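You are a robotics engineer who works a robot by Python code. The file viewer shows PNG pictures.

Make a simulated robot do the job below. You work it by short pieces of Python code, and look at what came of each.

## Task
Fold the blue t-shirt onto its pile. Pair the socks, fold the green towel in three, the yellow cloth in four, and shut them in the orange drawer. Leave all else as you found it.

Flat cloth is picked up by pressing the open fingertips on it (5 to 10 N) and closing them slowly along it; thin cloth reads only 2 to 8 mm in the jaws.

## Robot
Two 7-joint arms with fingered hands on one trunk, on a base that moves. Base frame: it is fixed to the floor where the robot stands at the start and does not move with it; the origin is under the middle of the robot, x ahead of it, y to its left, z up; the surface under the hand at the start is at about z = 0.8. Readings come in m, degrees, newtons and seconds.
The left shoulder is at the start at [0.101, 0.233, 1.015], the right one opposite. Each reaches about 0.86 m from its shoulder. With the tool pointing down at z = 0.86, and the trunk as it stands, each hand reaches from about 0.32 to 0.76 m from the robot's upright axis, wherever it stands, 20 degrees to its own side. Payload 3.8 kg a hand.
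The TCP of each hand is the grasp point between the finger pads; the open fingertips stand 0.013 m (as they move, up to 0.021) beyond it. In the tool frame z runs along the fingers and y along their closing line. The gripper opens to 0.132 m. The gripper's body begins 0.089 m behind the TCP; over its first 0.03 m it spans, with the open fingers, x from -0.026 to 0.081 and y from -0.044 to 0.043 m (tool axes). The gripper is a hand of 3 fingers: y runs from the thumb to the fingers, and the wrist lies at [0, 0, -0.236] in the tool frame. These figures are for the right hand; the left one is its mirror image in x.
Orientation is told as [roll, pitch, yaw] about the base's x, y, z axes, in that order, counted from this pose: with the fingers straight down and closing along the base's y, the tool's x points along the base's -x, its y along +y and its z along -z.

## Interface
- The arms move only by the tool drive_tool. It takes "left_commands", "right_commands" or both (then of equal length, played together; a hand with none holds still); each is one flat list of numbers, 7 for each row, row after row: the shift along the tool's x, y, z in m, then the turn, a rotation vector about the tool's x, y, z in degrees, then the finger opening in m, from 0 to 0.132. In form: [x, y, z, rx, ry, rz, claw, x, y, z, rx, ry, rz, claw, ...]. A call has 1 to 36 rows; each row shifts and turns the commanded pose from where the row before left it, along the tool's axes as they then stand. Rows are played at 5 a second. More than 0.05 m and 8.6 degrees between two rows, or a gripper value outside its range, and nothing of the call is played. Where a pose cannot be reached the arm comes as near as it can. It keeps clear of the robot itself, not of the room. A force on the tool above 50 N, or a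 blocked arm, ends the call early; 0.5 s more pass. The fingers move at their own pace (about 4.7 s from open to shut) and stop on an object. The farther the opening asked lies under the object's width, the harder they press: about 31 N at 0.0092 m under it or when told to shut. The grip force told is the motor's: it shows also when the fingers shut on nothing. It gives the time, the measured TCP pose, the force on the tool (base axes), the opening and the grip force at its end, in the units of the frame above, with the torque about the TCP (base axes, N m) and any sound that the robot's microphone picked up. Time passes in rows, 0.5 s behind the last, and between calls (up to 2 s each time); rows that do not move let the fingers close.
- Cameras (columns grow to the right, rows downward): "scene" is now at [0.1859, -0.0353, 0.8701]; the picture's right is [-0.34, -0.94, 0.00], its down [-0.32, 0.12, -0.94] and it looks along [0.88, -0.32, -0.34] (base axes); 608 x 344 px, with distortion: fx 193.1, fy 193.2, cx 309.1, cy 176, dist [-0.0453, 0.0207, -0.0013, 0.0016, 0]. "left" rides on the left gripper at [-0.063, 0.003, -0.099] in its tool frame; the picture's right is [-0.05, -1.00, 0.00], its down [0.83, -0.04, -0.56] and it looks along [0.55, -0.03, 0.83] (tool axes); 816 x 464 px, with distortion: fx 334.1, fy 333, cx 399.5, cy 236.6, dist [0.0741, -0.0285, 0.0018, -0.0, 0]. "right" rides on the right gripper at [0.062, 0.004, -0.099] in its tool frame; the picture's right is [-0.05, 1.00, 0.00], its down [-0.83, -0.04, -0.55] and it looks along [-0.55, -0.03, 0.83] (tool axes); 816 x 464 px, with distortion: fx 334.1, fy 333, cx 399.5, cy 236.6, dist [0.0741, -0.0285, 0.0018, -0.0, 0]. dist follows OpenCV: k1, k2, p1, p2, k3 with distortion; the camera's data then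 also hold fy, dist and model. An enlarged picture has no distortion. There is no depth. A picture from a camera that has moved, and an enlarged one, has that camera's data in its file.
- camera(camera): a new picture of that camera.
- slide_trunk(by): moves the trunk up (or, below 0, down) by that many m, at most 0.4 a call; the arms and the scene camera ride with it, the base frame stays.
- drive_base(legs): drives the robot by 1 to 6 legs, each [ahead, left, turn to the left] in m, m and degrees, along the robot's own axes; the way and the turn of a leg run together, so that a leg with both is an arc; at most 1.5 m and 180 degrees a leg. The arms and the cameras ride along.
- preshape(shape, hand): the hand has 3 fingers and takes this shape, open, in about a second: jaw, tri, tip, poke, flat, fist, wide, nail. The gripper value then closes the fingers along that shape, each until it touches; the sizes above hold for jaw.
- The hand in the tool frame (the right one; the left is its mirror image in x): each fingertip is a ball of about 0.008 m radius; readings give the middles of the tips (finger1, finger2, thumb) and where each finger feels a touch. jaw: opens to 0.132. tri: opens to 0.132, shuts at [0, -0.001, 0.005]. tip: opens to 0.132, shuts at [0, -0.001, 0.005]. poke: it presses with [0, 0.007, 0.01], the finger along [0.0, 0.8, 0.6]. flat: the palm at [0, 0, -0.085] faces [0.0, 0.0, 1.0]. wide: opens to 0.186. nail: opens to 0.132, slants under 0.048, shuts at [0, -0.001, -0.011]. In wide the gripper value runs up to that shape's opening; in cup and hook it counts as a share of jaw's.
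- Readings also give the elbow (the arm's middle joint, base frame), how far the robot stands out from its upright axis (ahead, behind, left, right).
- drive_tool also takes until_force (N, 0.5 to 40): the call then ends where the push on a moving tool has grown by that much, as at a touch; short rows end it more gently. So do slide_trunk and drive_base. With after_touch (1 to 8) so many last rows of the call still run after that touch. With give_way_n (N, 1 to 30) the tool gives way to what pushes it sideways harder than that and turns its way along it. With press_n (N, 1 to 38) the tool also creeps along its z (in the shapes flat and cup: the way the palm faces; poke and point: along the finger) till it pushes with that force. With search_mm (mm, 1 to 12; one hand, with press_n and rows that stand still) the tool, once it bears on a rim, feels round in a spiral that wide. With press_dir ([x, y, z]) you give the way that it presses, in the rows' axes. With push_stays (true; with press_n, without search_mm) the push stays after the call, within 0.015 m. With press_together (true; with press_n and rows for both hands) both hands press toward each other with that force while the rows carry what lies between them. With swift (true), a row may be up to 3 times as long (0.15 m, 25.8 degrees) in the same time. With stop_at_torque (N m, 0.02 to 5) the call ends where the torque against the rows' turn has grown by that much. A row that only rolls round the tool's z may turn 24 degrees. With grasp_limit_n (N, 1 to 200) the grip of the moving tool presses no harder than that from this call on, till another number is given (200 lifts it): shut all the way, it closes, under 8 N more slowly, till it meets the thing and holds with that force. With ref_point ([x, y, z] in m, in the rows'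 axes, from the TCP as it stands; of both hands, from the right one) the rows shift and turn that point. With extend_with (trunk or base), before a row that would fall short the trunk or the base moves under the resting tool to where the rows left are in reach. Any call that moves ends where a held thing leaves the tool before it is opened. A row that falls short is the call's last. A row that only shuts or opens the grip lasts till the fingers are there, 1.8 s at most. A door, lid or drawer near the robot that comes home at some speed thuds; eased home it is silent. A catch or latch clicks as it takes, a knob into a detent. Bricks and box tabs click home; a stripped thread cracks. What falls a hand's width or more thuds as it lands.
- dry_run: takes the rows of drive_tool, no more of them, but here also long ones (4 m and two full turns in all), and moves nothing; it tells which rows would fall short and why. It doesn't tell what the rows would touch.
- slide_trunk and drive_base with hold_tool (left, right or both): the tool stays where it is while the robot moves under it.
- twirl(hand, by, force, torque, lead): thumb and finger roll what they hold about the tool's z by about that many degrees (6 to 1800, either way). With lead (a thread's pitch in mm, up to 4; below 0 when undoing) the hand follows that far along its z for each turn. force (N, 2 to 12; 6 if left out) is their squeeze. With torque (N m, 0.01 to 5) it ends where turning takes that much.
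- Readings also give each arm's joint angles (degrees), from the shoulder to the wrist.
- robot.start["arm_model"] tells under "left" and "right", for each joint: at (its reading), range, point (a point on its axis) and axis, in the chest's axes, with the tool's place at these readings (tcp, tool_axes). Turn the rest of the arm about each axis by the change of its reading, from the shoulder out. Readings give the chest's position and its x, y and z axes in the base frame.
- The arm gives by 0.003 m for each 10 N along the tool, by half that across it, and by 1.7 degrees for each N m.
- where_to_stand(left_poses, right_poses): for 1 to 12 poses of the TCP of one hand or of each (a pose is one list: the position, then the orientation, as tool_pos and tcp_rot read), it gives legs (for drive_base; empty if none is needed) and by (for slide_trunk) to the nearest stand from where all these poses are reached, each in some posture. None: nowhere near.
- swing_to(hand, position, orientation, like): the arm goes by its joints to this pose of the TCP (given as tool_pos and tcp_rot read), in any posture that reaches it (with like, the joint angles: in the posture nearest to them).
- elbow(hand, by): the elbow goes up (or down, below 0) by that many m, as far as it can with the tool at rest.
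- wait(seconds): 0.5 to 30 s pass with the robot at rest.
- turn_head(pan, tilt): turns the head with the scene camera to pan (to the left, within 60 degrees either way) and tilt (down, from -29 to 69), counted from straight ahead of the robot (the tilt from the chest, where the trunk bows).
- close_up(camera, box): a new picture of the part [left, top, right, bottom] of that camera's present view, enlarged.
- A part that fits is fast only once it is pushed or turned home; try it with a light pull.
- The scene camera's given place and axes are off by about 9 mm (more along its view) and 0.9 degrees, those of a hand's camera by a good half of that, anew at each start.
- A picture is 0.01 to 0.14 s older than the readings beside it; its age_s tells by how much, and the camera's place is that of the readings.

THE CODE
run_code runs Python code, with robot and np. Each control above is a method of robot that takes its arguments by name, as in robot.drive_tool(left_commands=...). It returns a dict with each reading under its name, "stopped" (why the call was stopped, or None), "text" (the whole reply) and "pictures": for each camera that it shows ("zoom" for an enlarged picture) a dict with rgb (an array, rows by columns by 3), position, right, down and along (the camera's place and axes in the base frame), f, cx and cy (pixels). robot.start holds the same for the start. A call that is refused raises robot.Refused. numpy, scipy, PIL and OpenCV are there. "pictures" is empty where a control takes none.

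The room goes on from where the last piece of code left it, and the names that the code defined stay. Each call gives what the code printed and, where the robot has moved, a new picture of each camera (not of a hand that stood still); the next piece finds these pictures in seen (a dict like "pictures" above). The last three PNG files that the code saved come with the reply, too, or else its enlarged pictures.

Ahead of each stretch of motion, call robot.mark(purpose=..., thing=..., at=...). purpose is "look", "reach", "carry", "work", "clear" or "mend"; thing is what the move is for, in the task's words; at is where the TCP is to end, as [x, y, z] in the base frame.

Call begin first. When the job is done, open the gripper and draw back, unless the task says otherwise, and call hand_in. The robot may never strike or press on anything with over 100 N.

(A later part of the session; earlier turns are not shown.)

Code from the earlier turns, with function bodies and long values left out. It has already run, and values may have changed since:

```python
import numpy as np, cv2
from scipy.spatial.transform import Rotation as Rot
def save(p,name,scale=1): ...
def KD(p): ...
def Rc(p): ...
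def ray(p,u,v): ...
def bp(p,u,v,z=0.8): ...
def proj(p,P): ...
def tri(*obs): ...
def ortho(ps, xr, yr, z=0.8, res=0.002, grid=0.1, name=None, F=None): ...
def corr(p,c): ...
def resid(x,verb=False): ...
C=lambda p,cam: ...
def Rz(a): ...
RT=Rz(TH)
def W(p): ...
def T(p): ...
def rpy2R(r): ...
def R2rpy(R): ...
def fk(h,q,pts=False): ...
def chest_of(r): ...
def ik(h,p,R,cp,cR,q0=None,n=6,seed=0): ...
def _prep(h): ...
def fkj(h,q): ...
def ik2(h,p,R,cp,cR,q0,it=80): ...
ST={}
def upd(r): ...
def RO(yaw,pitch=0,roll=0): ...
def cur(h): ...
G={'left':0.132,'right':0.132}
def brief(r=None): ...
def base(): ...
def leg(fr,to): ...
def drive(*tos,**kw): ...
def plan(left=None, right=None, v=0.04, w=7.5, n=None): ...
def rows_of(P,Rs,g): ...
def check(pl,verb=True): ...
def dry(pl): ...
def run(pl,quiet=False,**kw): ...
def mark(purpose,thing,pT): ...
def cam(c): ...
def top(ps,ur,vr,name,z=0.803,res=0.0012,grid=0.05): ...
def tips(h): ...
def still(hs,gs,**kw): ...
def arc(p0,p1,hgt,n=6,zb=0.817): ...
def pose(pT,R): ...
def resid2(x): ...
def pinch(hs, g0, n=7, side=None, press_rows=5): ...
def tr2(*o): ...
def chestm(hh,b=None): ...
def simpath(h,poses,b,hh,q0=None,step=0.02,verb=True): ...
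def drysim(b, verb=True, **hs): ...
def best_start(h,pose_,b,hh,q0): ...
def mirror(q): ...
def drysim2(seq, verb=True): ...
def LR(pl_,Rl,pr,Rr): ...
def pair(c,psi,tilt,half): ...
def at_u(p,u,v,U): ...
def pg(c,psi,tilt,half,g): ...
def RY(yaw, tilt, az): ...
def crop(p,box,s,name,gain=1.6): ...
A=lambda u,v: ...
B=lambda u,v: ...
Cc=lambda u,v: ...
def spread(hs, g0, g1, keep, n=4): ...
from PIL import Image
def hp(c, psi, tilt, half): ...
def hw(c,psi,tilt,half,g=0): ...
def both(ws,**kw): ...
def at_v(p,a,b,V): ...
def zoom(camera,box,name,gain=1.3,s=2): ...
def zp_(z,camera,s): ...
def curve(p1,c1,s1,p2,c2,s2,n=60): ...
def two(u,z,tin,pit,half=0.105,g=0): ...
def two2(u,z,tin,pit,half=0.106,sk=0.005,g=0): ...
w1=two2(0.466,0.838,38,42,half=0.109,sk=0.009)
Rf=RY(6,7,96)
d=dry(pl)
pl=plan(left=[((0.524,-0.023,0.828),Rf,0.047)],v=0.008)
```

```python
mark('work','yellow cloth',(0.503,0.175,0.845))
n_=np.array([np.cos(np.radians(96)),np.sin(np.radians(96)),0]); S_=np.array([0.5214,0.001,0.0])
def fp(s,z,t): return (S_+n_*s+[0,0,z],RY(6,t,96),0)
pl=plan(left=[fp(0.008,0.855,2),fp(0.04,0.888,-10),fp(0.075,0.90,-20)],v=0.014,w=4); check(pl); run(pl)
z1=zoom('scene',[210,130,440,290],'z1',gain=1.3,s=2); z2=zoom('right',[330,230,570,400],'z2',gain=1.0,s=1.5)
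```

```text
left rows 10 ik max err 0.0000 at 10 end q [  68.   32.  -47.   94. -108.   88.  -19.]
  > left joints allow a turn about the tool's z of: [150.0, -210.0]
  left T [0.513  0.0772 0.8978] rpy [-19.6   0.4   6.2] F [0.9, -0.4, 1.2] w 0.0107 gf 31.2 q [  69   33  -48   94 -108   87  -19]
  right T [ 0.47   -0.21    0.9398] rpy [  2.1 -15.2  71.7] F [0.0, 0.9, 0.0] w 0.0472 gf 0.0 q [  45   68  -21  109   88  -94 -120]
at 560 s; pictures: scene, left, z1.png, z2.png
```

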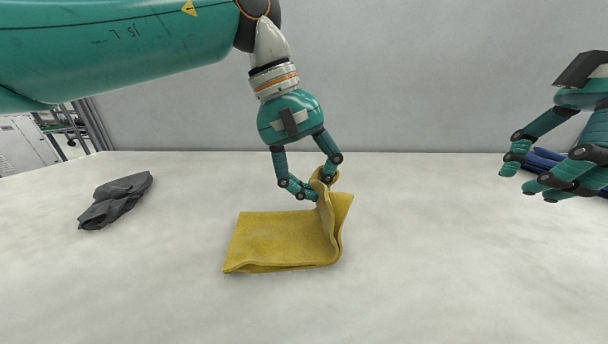

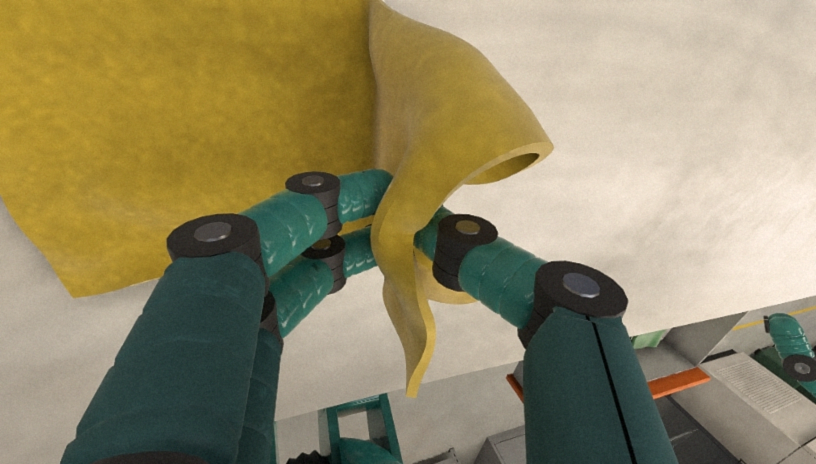

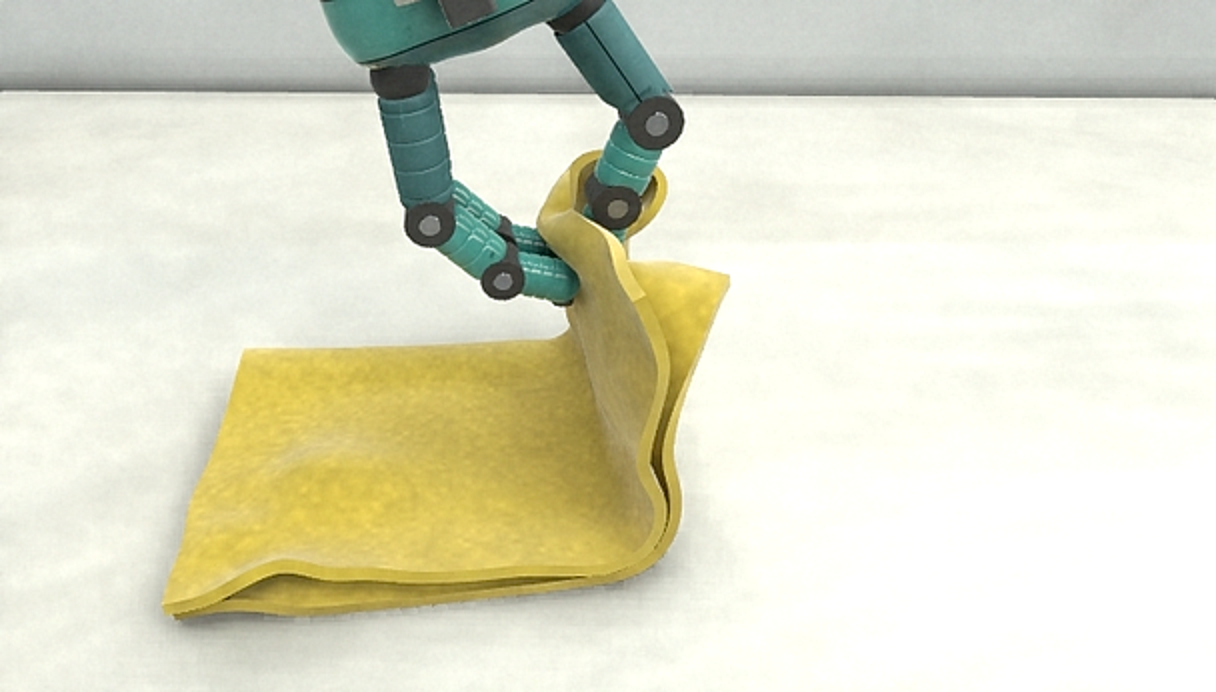

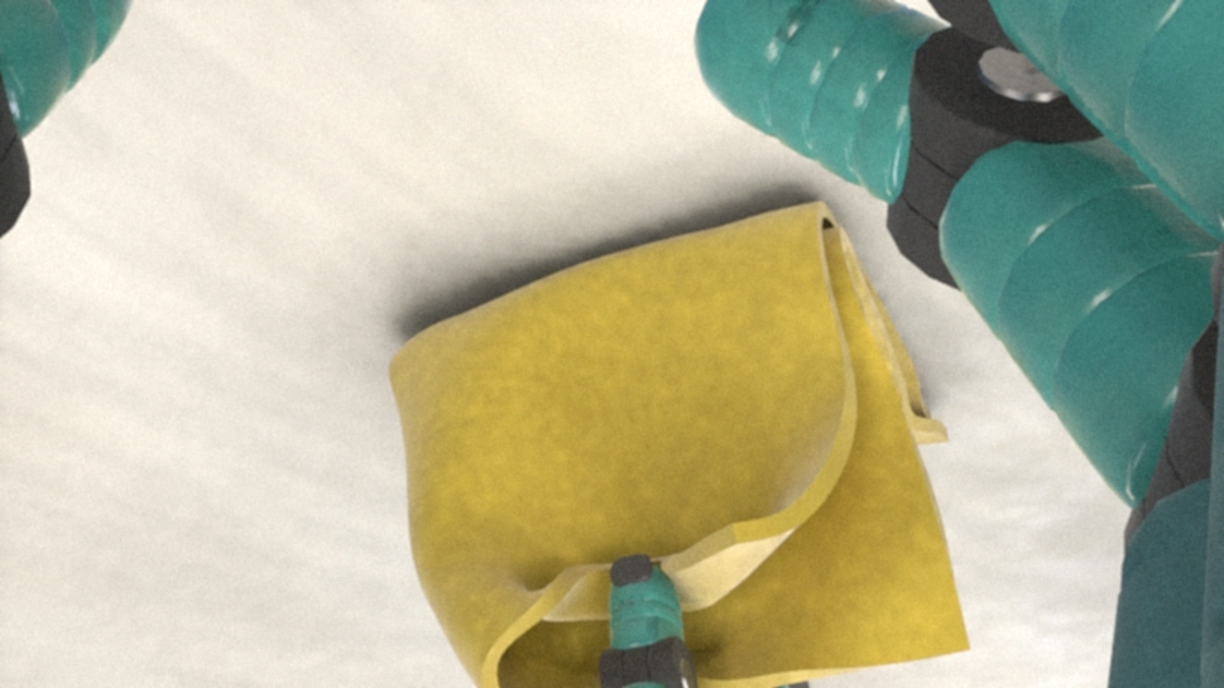

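```python
Z1=C(z1,'scene'); pl_=cam('left')
nl=T(bp(Z1,166/2,606/2,0.813)); fl=T(bp(Z1,243/2,350/2,0.82)); print(nl.round(3),fl.round(3),T(bp(pl_,75,297,0.813)).round(3),T(bp(pl_,2,200,0.813)).round(3))
print('near hem',T(bp(Z1,590/2,580/2,0.813)).round(3),'far crease',T(bp(Z1,540/2,340/2,0.82)).round(3))
mid=(nl+fl)/2; print('s of left edge',(mid-S_)@n_,'lateral',(mid-S_)@np.array([n_[1],-n_[0],0]))
```

```text
[0.423 0.205 0.813] [0.553 0.222 0.82 ] [0.426 0.21  0.813] [0.482 0.22  0.813]
near hem [0.434 0.067 0.813] far crease [0.563 0.084 0.82 ]
s of left edge 0.21484127525627153 lateral -0.01055367987899591
at 560 s; pictures: none, as the robot has not moved
```

```python
pl=plan(left=[((0.503,0.118,0.89),RY(5.5,-30,95.5),0),((0.495,0.155,0.868),RY(5.5,-39,95.5),0),((0.491,0.174,0.846),RY(5.5,-43,95.5),0)],v=0.013,w=4); check(pl); run(pl)
ps=cam('scene'); pl_=cam('left'); pr_=cam('right')
z1=zoom('scene',[190,150,400,290],'z1',gain=1.3,s=2); z2=zoom('right',[330,250,570,400],'z2',gain=1.0,s=1.5)
top([ps],(0.40,0.60),(0.02,0.28),'t1',z=0.82,res=0.0004,grid=0.02)
```

```text
left rows 11 ik max err 0.0000 at 8 end q [ 41.  47. -33. 101. -94.  67. -45.]
  > left joints allow a turn about the tool's z of: [120.0, -220.0]
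  left T [0.4914 0.1735 0.8455] rpy [-43.3  -0.4   5.6] F [1.1, 0.0, 1.5] w 0.0107 gf 30.4 q [ 40  47 -32 101 -95  67 -46]
  right T [ 0.47   -0.2099  0.9397] rpy [  2.1 -15.2  71.7] F [0.3, 0.5, 0.0] w 0.0472 gf 0.1 q [  45   68  -21  109   88  -94 -120]
at 562 s; pictures: scene, left, z1.png, z2.png, t1.png
```

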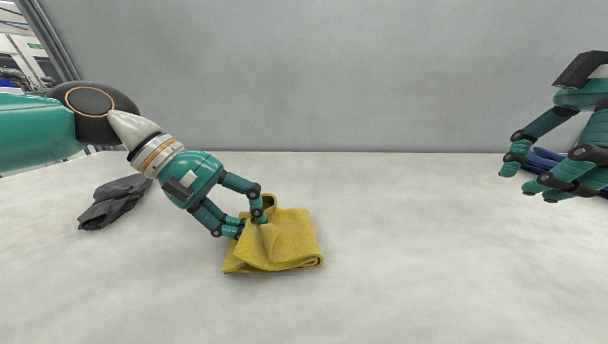

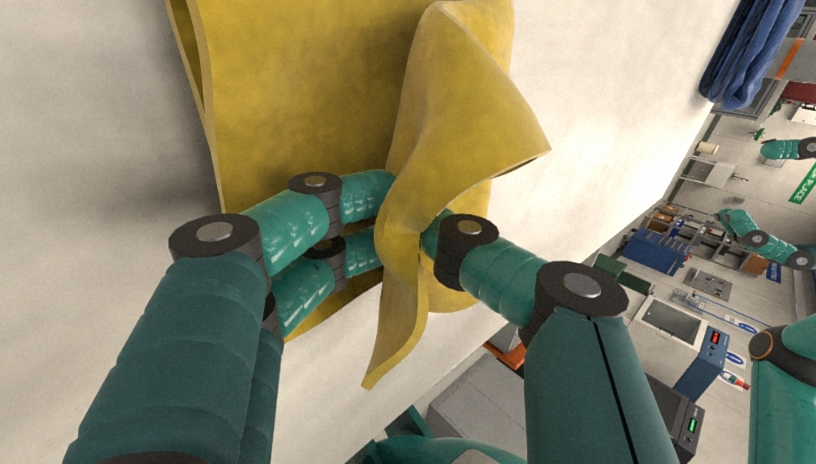

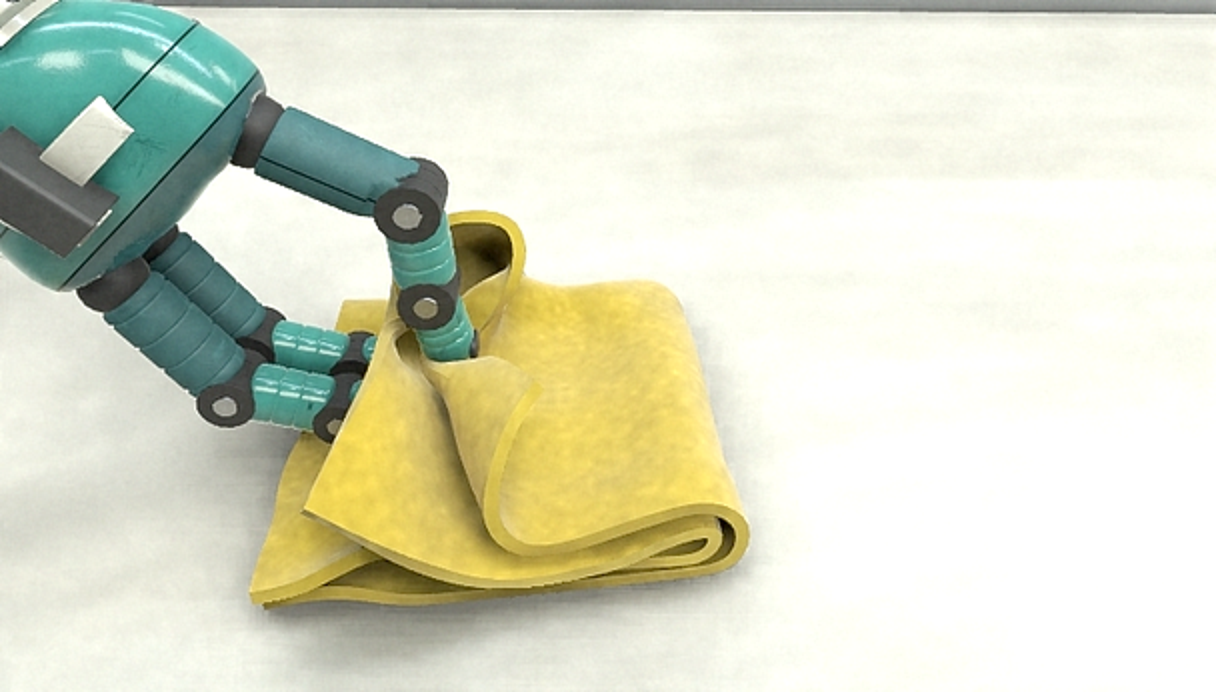

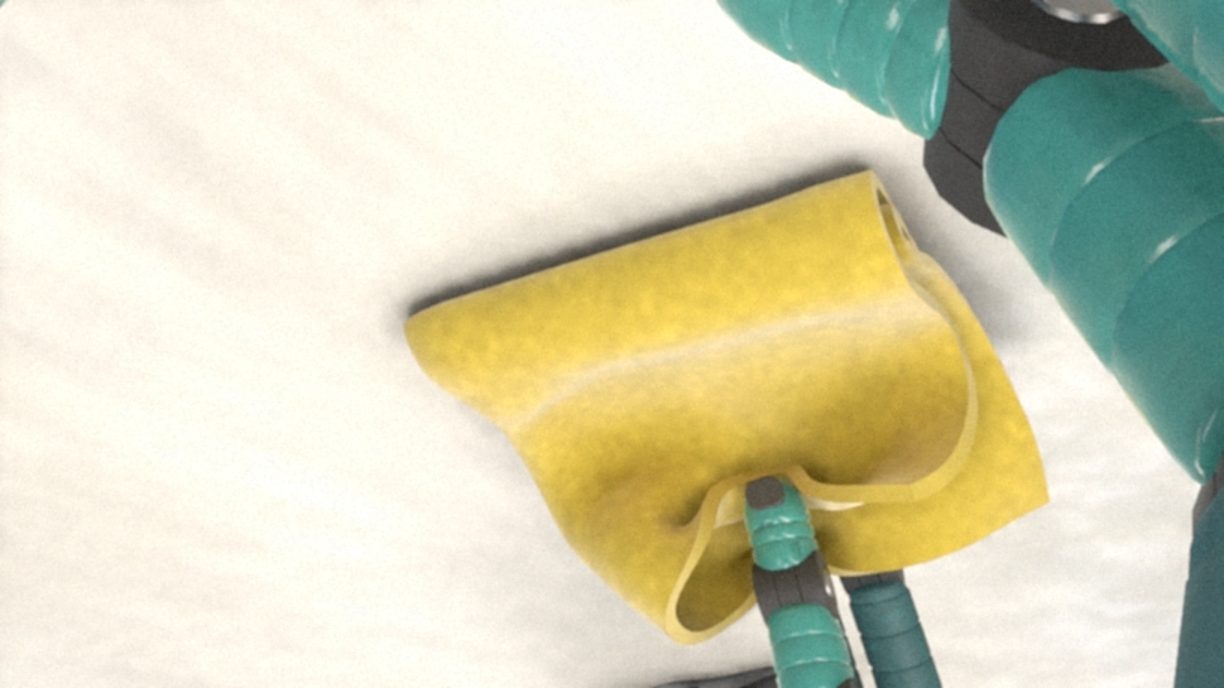

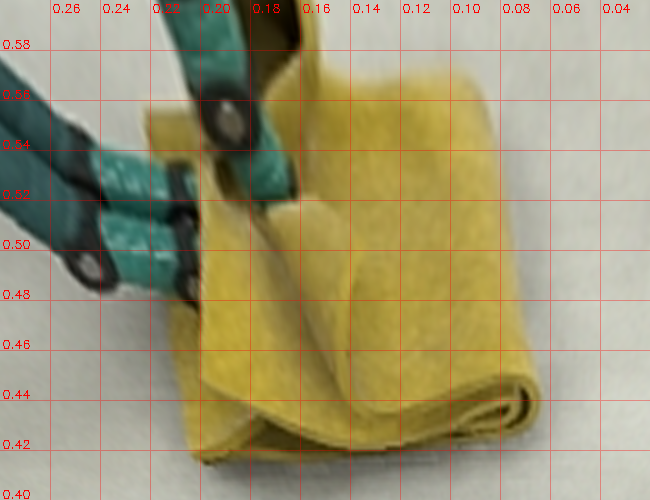

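```python
Re=RY(5.5,-53,95.5); pe=np.array([0.490,0.188,0.841]); yl=RT.T@Re[:,1]
pl=plan(left=[(pe,Re,0)],v=0.006,w=4); check(pl); run(pl,quiet=True)
mark('clear','yellow cloth',(0.485,0.26,0.88))
pl=plan(left=[(pe-yl*0.012,Re,0.035),(pe-yl*0.012+n_*0.045+[0,0,0.004],Re,0.04),(pe+n_*0.07+[0,0,0.045],RY(5.5,-40,95.5),0.04)],v=0.013,n=[6,4,3]); check(pl); run(pl)
ps=cam('scene'); pl_=cam('left'); pr_=cam('right')
z1=zoom('scene',[190,170,380,290],'z1',gain=1.3,s=2); z2=zoom('right',[350,260,560,390],'z2',gain=1.0,s=1.5)
```

```text
left rows 3 ik max err 0.0000 at 2 end q [ 34.  46. -27.  97. -85.  64. -59.]
left rows 14 ik max err 0.0003 at 8 end q [ 38.  58. -25. 104. -86.  73. -50.]
  > left joints allow a turn about the tool's z of: [120.0, -220.0]
  left T [0.4822 0.2581 0.8856] rpy [-40.2   0.2   5.6] F [1.2, -0.2, 1.2] w 0.0395 gf 0.1 q [ 38  58 -25 104 -85  73 -50]
  right T [ 0.4701 -0.21    0.9394] rpy [  2.1 -15.2  71.7] F [0.2, 0.5, -0.2] w 0.0472 gf 0.0 q [  45   68  -21  109   88  -94 -120]
at 567 s; pictures: scene, left, z1.png, z2.png
```

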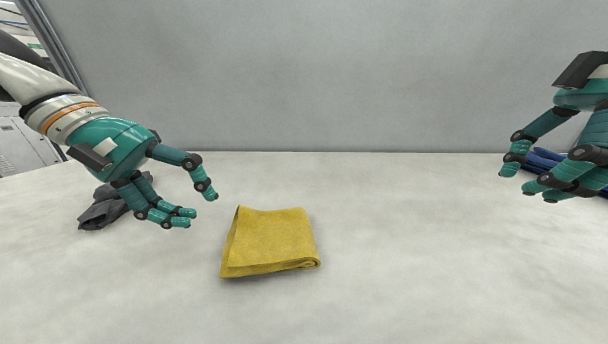

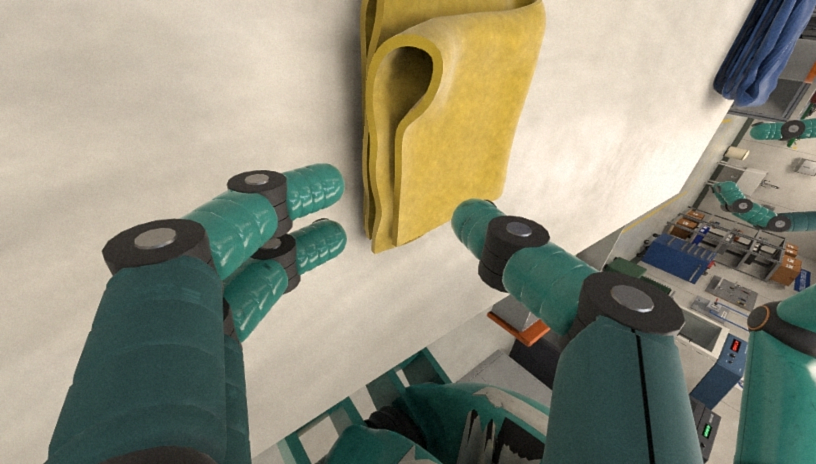

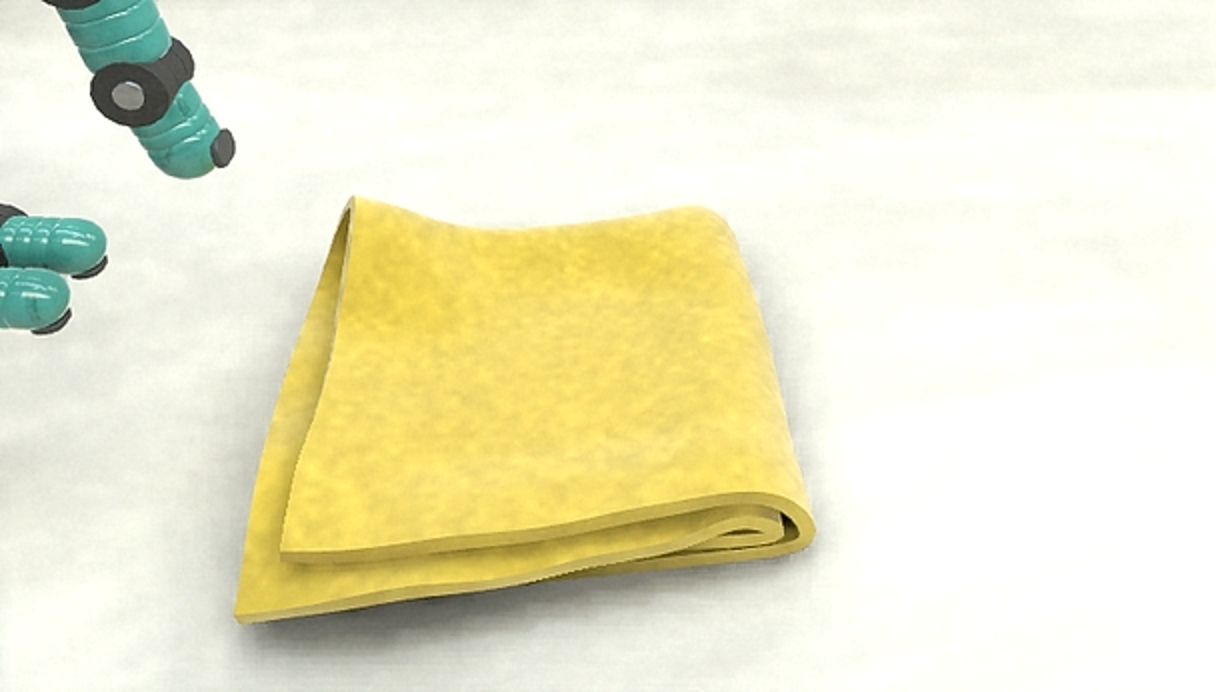

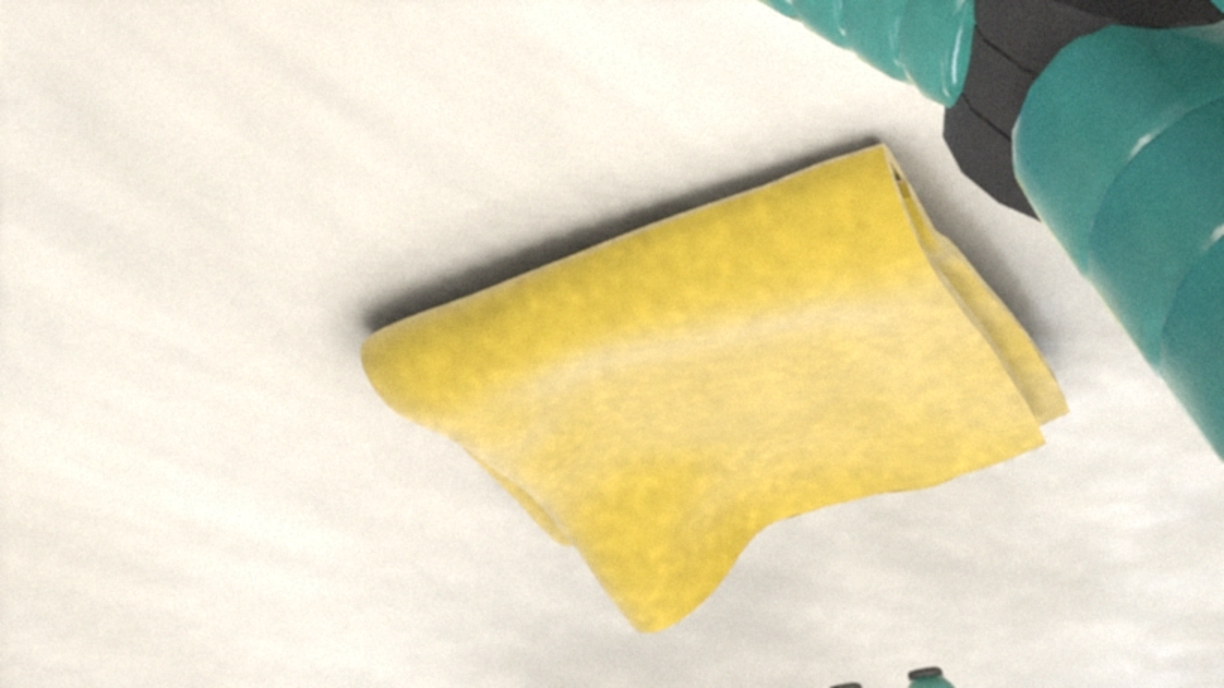

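```python
Z1=C(z1,'scene'); ZR=C(z2,'right')
print('spine near',tr2((Z1,812/2,530/2),(ZR,880/1.5,165/1.5)),'far',tr2((Z1,728/2,225/2),(ZR,365/1.5,350/1.5)))
print('open near',tr2((Z1,236/2,615/2),(ZR,1068/1.5,412/1.5)),'puff',tr2((Z1,353/2,197/2),(ZR,648/1.5,630/1.5)))
mark('reach','socks',(0.70,0.575,0.83))
r=upd(robot.preshape(shape='jaw',hand='right')); G['right']=0.132
b1=np.array([0.10,0.35,0]); b0=base(); sh=np.array([b0[0]-b1[0],b0[1]-b1[1],0])
pl=plan(left=[(np.array([0.68,0.555,0.92])+sh,RO(-40,-6),0.05)],right=[(np.array([0.495,0.09,0.92])+sh,RY(6,12,96),0.052)],v=0.025,w=7,n=10)
check(pl); d=dry(pl)
```

```text
spine near (array([0.44 , 0.068, 0.813]), array([0.002, 0.002])) far (array([0.568, 0.092, 0.818]), array([0.002, 0.002]))
open near (array([0.411, 0.203, 0.82 ]), array([0.002, 0.002])) puff (array([0.532, 0.211, 0.854]), array([0.003, 0.003]))
left rows 10 ik max err 0.0000 at 1 end q [  76.   46.  -51.   77. -109.   94.  -88.]
right rows 10 ik max err 0.0003 at 3 end q [ 44.  65. -24. 116.  86. -98. -46.]
DRY every row is in reach
left fingertips at the last pose, as now bent (base frame): [[0.696, 0.14, 0.918], [0.681, 0.159, 0.916], [0.643, 0.115, 0.914]]
right fingertips at the last pose, as now bent (base frame): [[0.378, -0.205, 0.929], [0.402, -0.208, 0.929], [0.372, -0.349, 0.9]]
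at 568 s; pictures: scene, right
```

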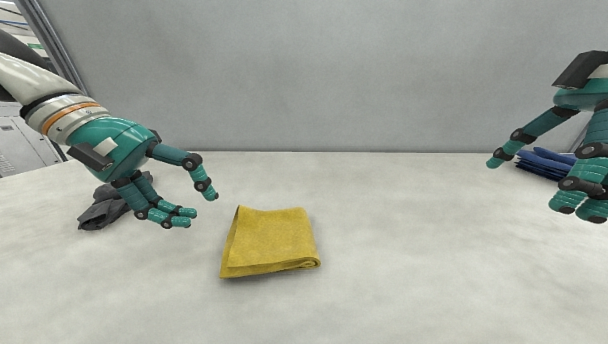

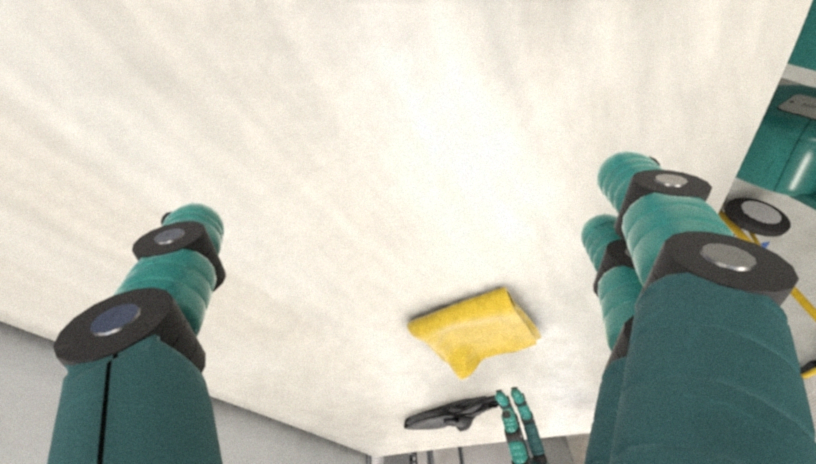

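```python
run(pl)
r=drive([0.10,0.35,0])
r=upd(robot.slide_trunk(by=-0.09,hold_tool='both')); brief(r)
ps=cam('scene'); pl_=cam('left'); pr_=cam('right')
top([pl_],(0.46,0.82),(0.40,0.72),'t1',z=0.815,res=0.0005,grid=0.02)
top([pr_],(0.38,0.62),(0.02,0.26),'t2',z=0.82,res=0.0004,grid=0.02)
```

```text
> left joints allow a turn about the tool's z of: [80.0, -270.0]
  > right joints allow a turn about the tool's z of: [220.0, -120.0]
  left T [0.6188 0.2806 0.9205] rpy [  3.7  -4.5 -40.3] F [0.8, 0.1, 1.6] w 0.0494 gf 0.0 q [  76   46  -51   77 -108   94  -88]
  right T [ 0.4338 -0.1845  0.9198] rpy [11.7  0.4  5.8] F [0.0, 2.8, -0.3] w 0.0519 gf 0.0 q [ 44  65 -24 116  86 -98 -46]
base [0.0973 0.3551 0.5   ]
  left T [0.6746 0.5637 0.9206] rpy [  3.8  -4.6 -39.7] F [0.9, 0.1, 1.4] w 0.0495 gf 0.1 q [  76   46  -51   77 -108   94  -88]
  right T [0.4949 0.0966 0.9199] rpy [11.8  0.3  6.4] F [0.2, 2.3, 0.0] w 0.052 gf 0.0 q [ 44  65 -24 116  86 -98 -46]
  left T [0.6747 0.5641 0.9213] rpy [  3.8  -4.6 -39.7] F [1.2, -0.3, 1.3] w 0.0495 gf 0.1 q [  94   56  -41   91 -103  108  -80]
  right T [0.4946 0.097  0.9206] rpy [11.5  0.2  6.6] F [0.1, 2.5, -0.2] w 0.052 gf 0.1 q [  60   76   -8  125  102 -107  -35]
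at 575 s; pictures: scene, right, left, t1.png, t2.png
```

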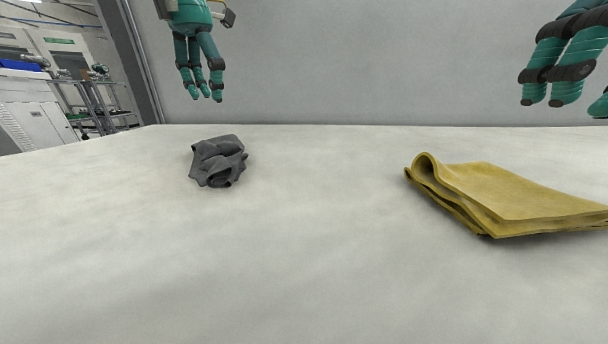

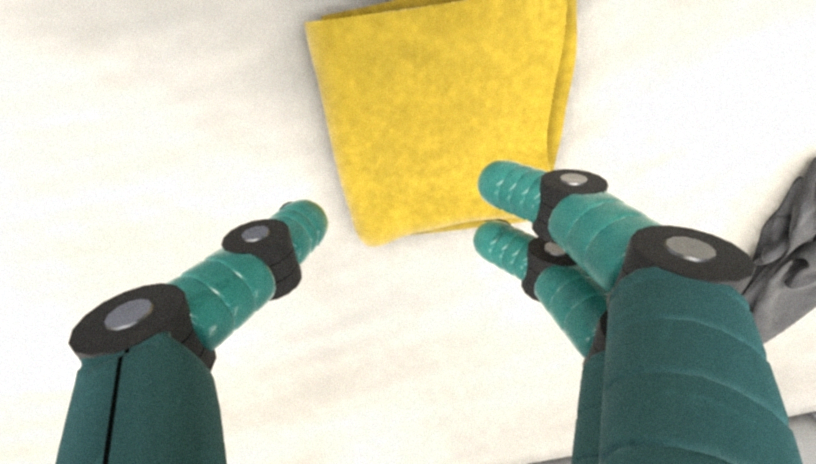

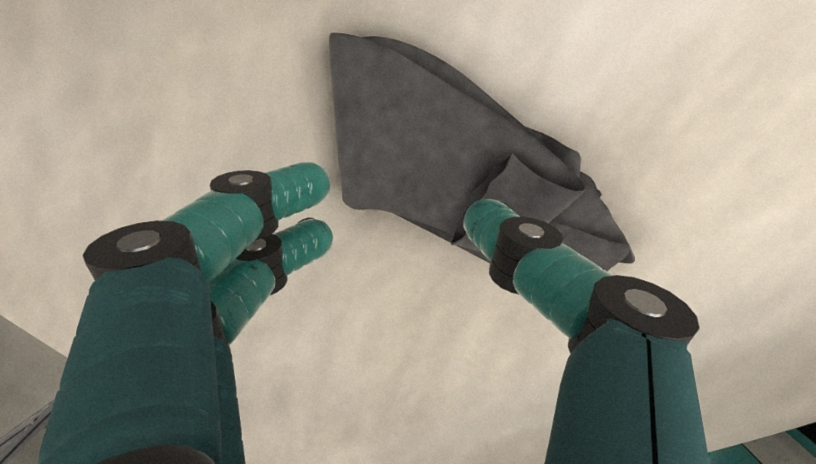

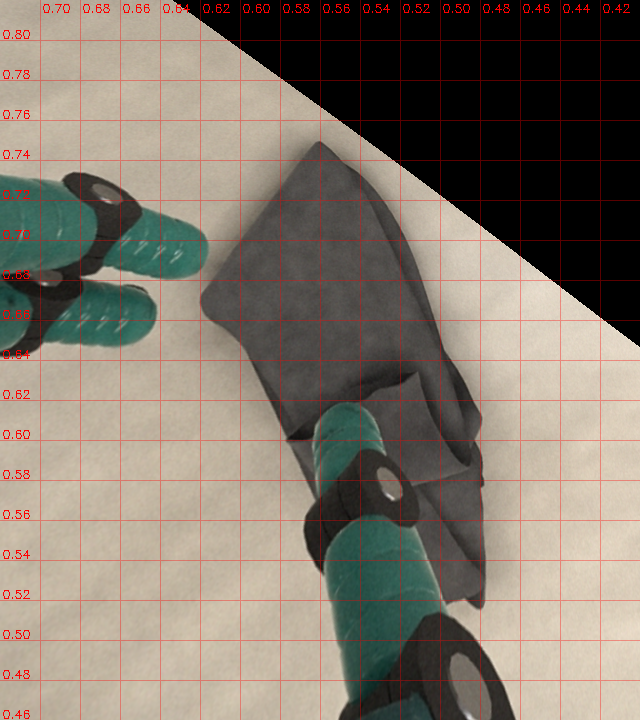

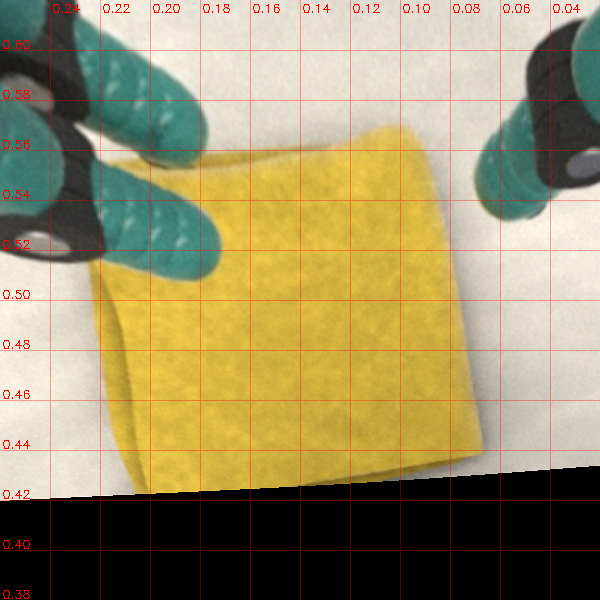

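```python
ok=False
for tl in (9,6,3):
    RLs=RY(-38,tl,232); RRc=RY(10,12,100)
    pl=plan(left=[((0.697,0.574,0.865),RLs,0.05),((0.700,0.576,0.834),RLs,0.05)],right=[((0.4995,0.097,0.868),RRc,0.05),((0.5005,0.0975,0.835),RRc,0.05)],v=[0.022,0.011],w=6)
    check(pl); d=dry(pl)
    if 'every row' in d['text']: ok=True; break
if ok:
    run(pl); print(tl,tips('left').round(3),tips('right').round(3))
```

```text
left rows 7 ik max err 0.0001 at 4 end q [  90.   50.  -43.   69. -100.  103.  -94.]
right rows 7 ik max err 0.0002 at 4 end q [  50.   72.  -13.  124.   90. -100.  -45.]
DRY every row is in reach
left fingertips at the last pose, as now bent (base frame): [[0.844, 0.412, 0.823], [0.83, 0.431, 0.823], [0.786, 0.381, 0.835]]
right fingertips at the last pose, as now bent (base frame): [[0.5, 0.016, 0.837], [0.524, 0.015, 0.837], [0.508, -0.052, 0.823]]
  > left joints allow a turn about the tool's z of: [70.0, -270.0]
  > right joints allow a turn about the tool's z of: [210.0, -120.0]
  left T [0.7004 0.5765 0.8338] rpy [ -9.  -0. -38.] F [1.2, 0.0, 1.6] w 0.0495 gf 0.0 q [ 93  52 -49  69 -96 100 -93]
  right T [0.5004 0.0978 0.8342] rpy [12.4 -0.1  9.8] F [0.2, 2.5, -0.3] w 0.0504 gf 0.0 q [ 52  78 -19 125  93 -92 -45]
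9 [[0.729 0.594 0.825]
 [0.71  0.609 0.824]
 [0.679 0.549 0.835]] [[0.483 0.129 0.836]
 [0.507 0.133 0.837]
 [0.506 0.066 0.823]]
at 577 s; pictures: scene, right, left
```

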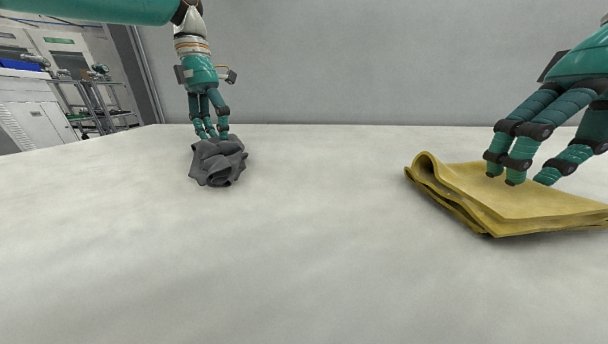

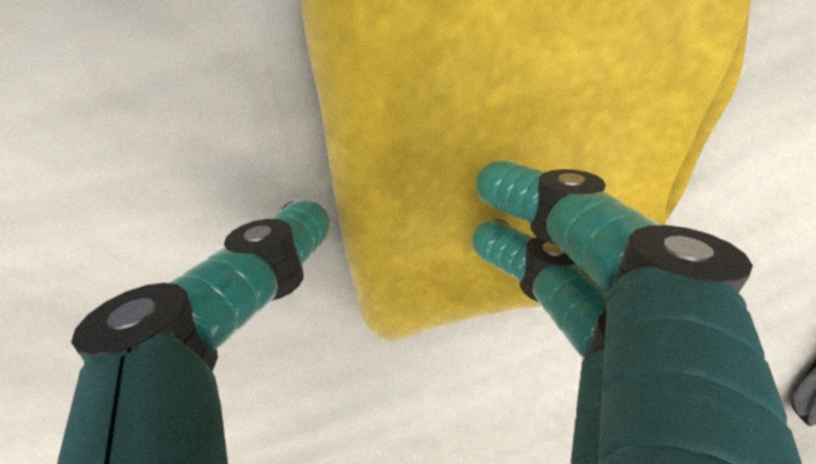

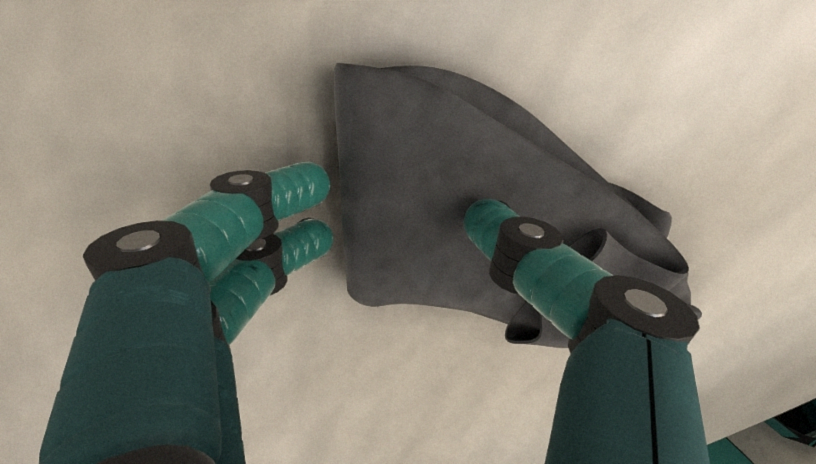

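```python
r=pinch(['left','right'],0.05,n=8,side={'left':-1,'right':1},press_rows=7)
print(tips('left').round(3),tips('right').round(3))
if ST['left_gripper_width']>0.005 and ST['right_gripper_width']>0.008:
    mark('carry','socks and yellow cloth',(0.165,-0.68,0.68))
    a=T(cur('left')[0]); b=T(cur('right')[0])
    pl=plan(left=[(a+[-0.012,-0.008,0.06],None,0)],right=[(b+[-0.002,0.012,0.06],None,0)],v=0.012); run(pl)
```

```text
pressed [('left', array([0.699 , 0.5751, 0.8241]), [1.2, 0.7, 5.3]), ('right', array([0.5005, 0.1003, 0.8239]), [1.0, 0.8, 7.7])] None
  > left joints allow a turn about the tool's z of: [80.0, -260.0]
  > right joints allow a turn about the tool's z of: [210.0, -130.0]
  left T [0.6833 0.5543 0.8205] rpy [ -9.   -0.1 -38. ] F [1.6, 1.4, 7.0] w 0.0137 gf 31.4 q [ 90  52 -49  75 -96  98 -88]
  right T [0.4962 0.1262 0.8225] rpy [12.4 -0.1  9.7] F [-0.1, 0.0, 8.8] w 0.0179 gf 30.6 q [ 56  74 -23 126  89 -93 -40]
[[0.699 0.556 0.817]
 [0.68  0.57  0.816]
 [0.678 0.547 0.821]] [[0.482 0.137 0.823]
 [0.506 0.141 0.822]
 [0.498 0.115 0.817]]
  > left joints allow a turn about the tool's z of: [80.0, -250.0]
  > right joints allow a turn about the tool's z of: [210.0, -130.0]
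  left T [0.671  0.5466 0.8771] rpy [ -8.9   0.  -38. ] F [1.1, 0.0, 0.9] w 0.0135 gf 31.9 q [ 95  54 -49  79 -91 103 -83]
  right T [0.4933 0.1383 0.8793] rpy [12.2  0.2  9.7] F [0.4, 2.6, -0.6] w 0.0174 gf 31.0 q [ 64  74 -21 128  97 -99 -34]
at 583 s; pictures: scene, right, left
```

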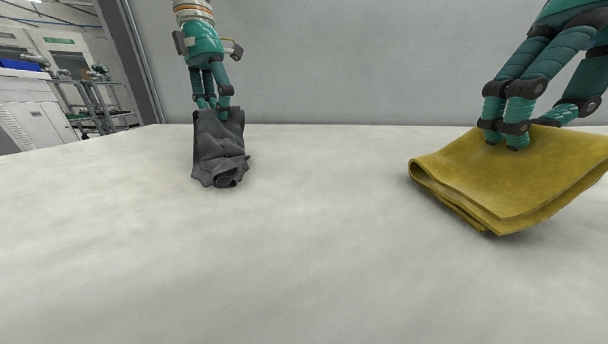

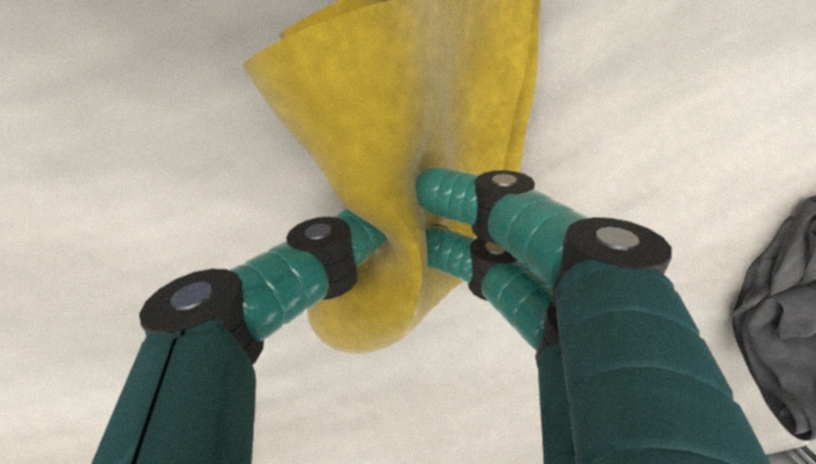

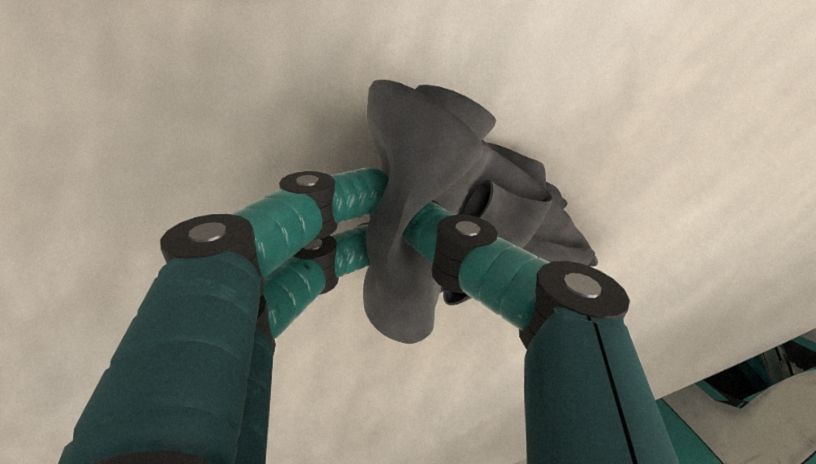

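```python
b=base()
pl=plan(left=[((0.62,0.53,0.97),RY(-55,2,232),0),((0.55,0.51,1.05),RO(-78,-6),0),((b[0]+0.42,b[1]+0.15,1.075),RO(-90,-10),0)],
        right=[((0.51,0.16,0.945),RY(-10,12,80),0),((0.56,0.21,0.98),RY(-55,15,35),0),((b[0]+0.53,b[1]-0.09,0.985),RY(-90,20,0),0)],v=0.025,w=7)
check(pl); d=dry(pl)
if 'every row' in d['text']:
    run(pl)
    ps=cam('scene'); Image.fromarray(ps['rgb']).resize((1216,688)).save('s.png')
```

```text
left rows 18 ik max err 0.0002 at 13 end q [117.  64. -43. 116. -73. 115. -97.]
right rows 18 ik max err 0.0000 at 6 end q [ 104.   49.  -45.  109.   75. -111.   75.]
DRY every row is in reach
left fingertips at the last pose, as now bent (base frame): [[0.626, 0.36, 1.074], [0.633, 0.383, 1.074], [0.61, 0.376, 1.073]]
right fingertips at the last pose, as now bent (base frame): [[0.686, 0.125, 0.987], [0.68, 0.102, 0.987], [0.661, 0.119, 0.979]]
  > left joints allow a turn about the tool's z of: [70.0, -280.0]
  > right joints allow a turn about the tool's z of: [90.0, -250.0]
  left T [0.5179 0.5049 1.0752] rpy [ 10.1  -0.2 -89.9] F [1.1, 0.3, 1.3] w 0.0127 gf 30.8 q [ 128   70  -59  117  -69  105 -101]
  right T [0.6273 0.2661 0.9852] rpy [ 20.    0.2 -90. ] F [0.4, 5.5, -0.2] w 0.016 gf 30.6 q [ 111   55  -55  109   81 -102   77]
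at 588 s; pictures: scene, right, left, s.png
```

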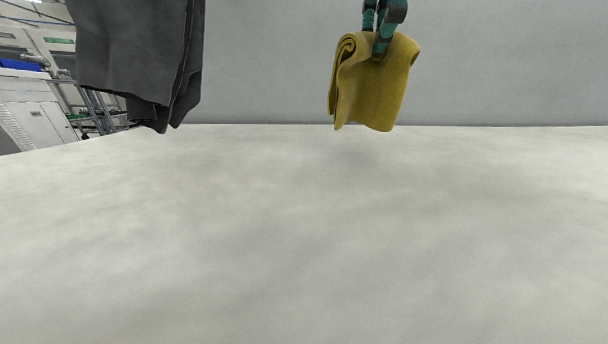

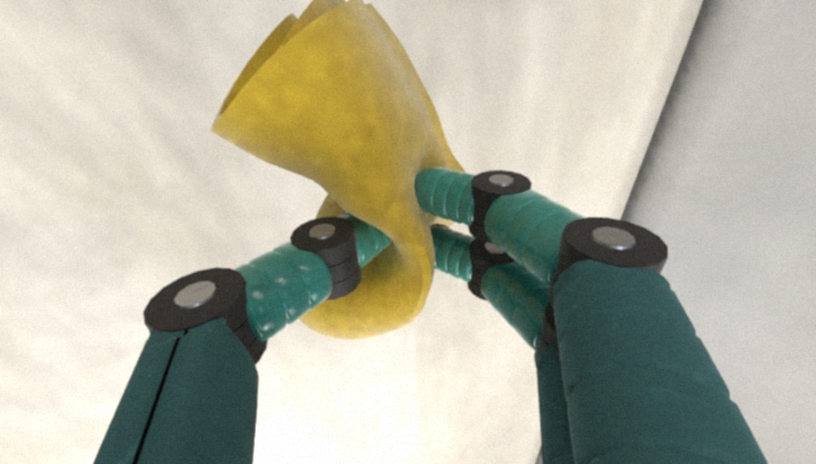

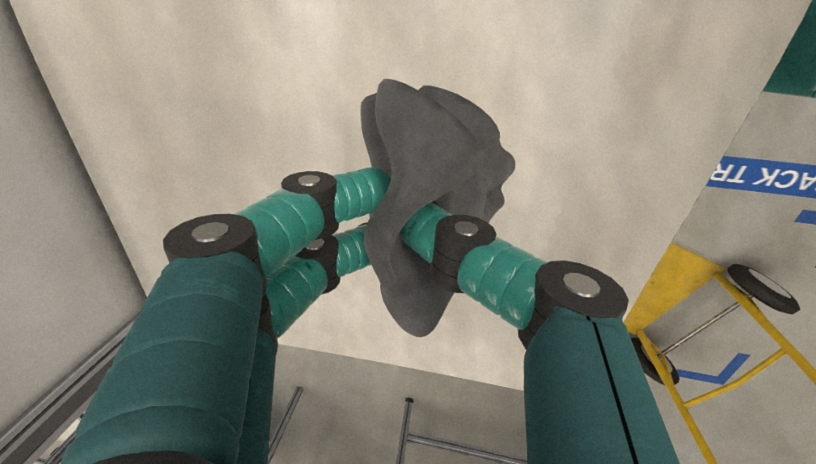

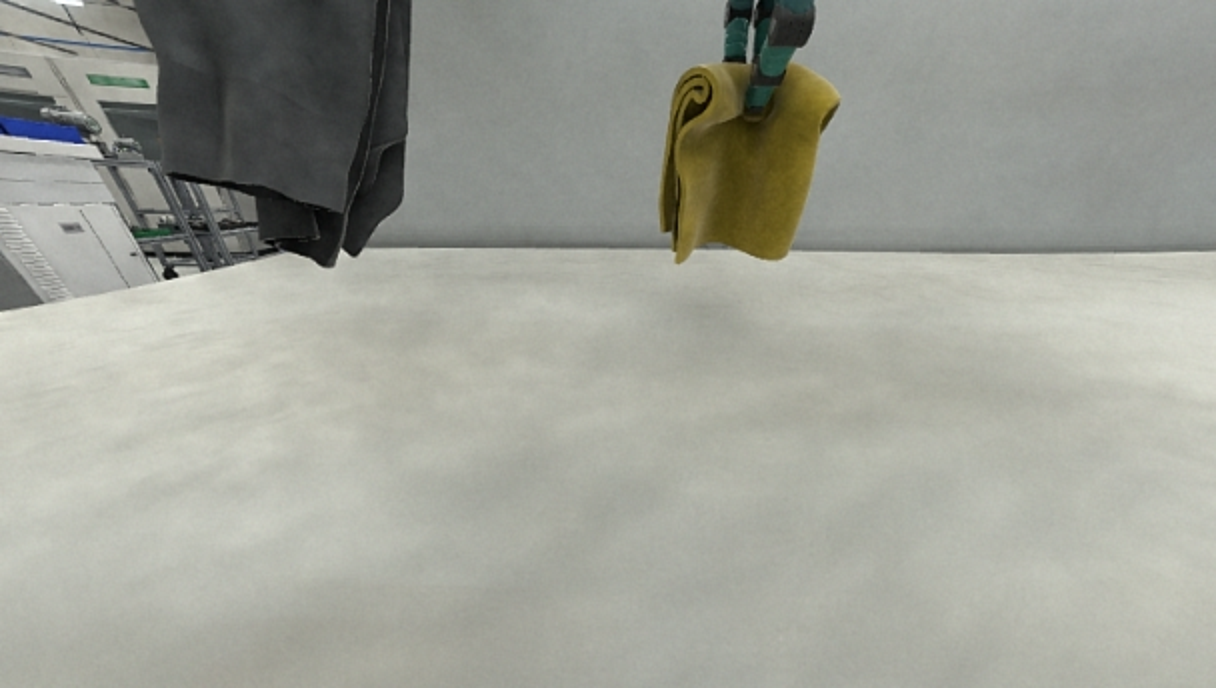

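```python
r=drive([0.0,0.15,-30],[0.02,-0.10,-90])
r=upd(robot.turn_head(pan=0,tilt=40))
ps=cam('scene'); pl_=cam('left'); pr_=cam('right'); Image.fromarray(ps['rgb']).resize((1216,688)).save('s.png')
```

```text
base [  0.012   -0.0989 -91.9   ]
  left T [ 0.1431 -0.5277  1.0752] rpy [ 10.   -0.2 177.8] F [0.0, -1.2, 1.0] w 0.0116 gf 30.7 q [ 128   70  -59  117  -69  105 -100]
  right T [-0.0999 -0.6269  0.9852] rpy [ 20.    0.2 177.8] F [5.7, -0.5, -0.3] w 0.0137 gf 30.9 q [ 111   55  -55  109   80 -102   77]
at 597 s; pictures: scene, right, left, s.png
```

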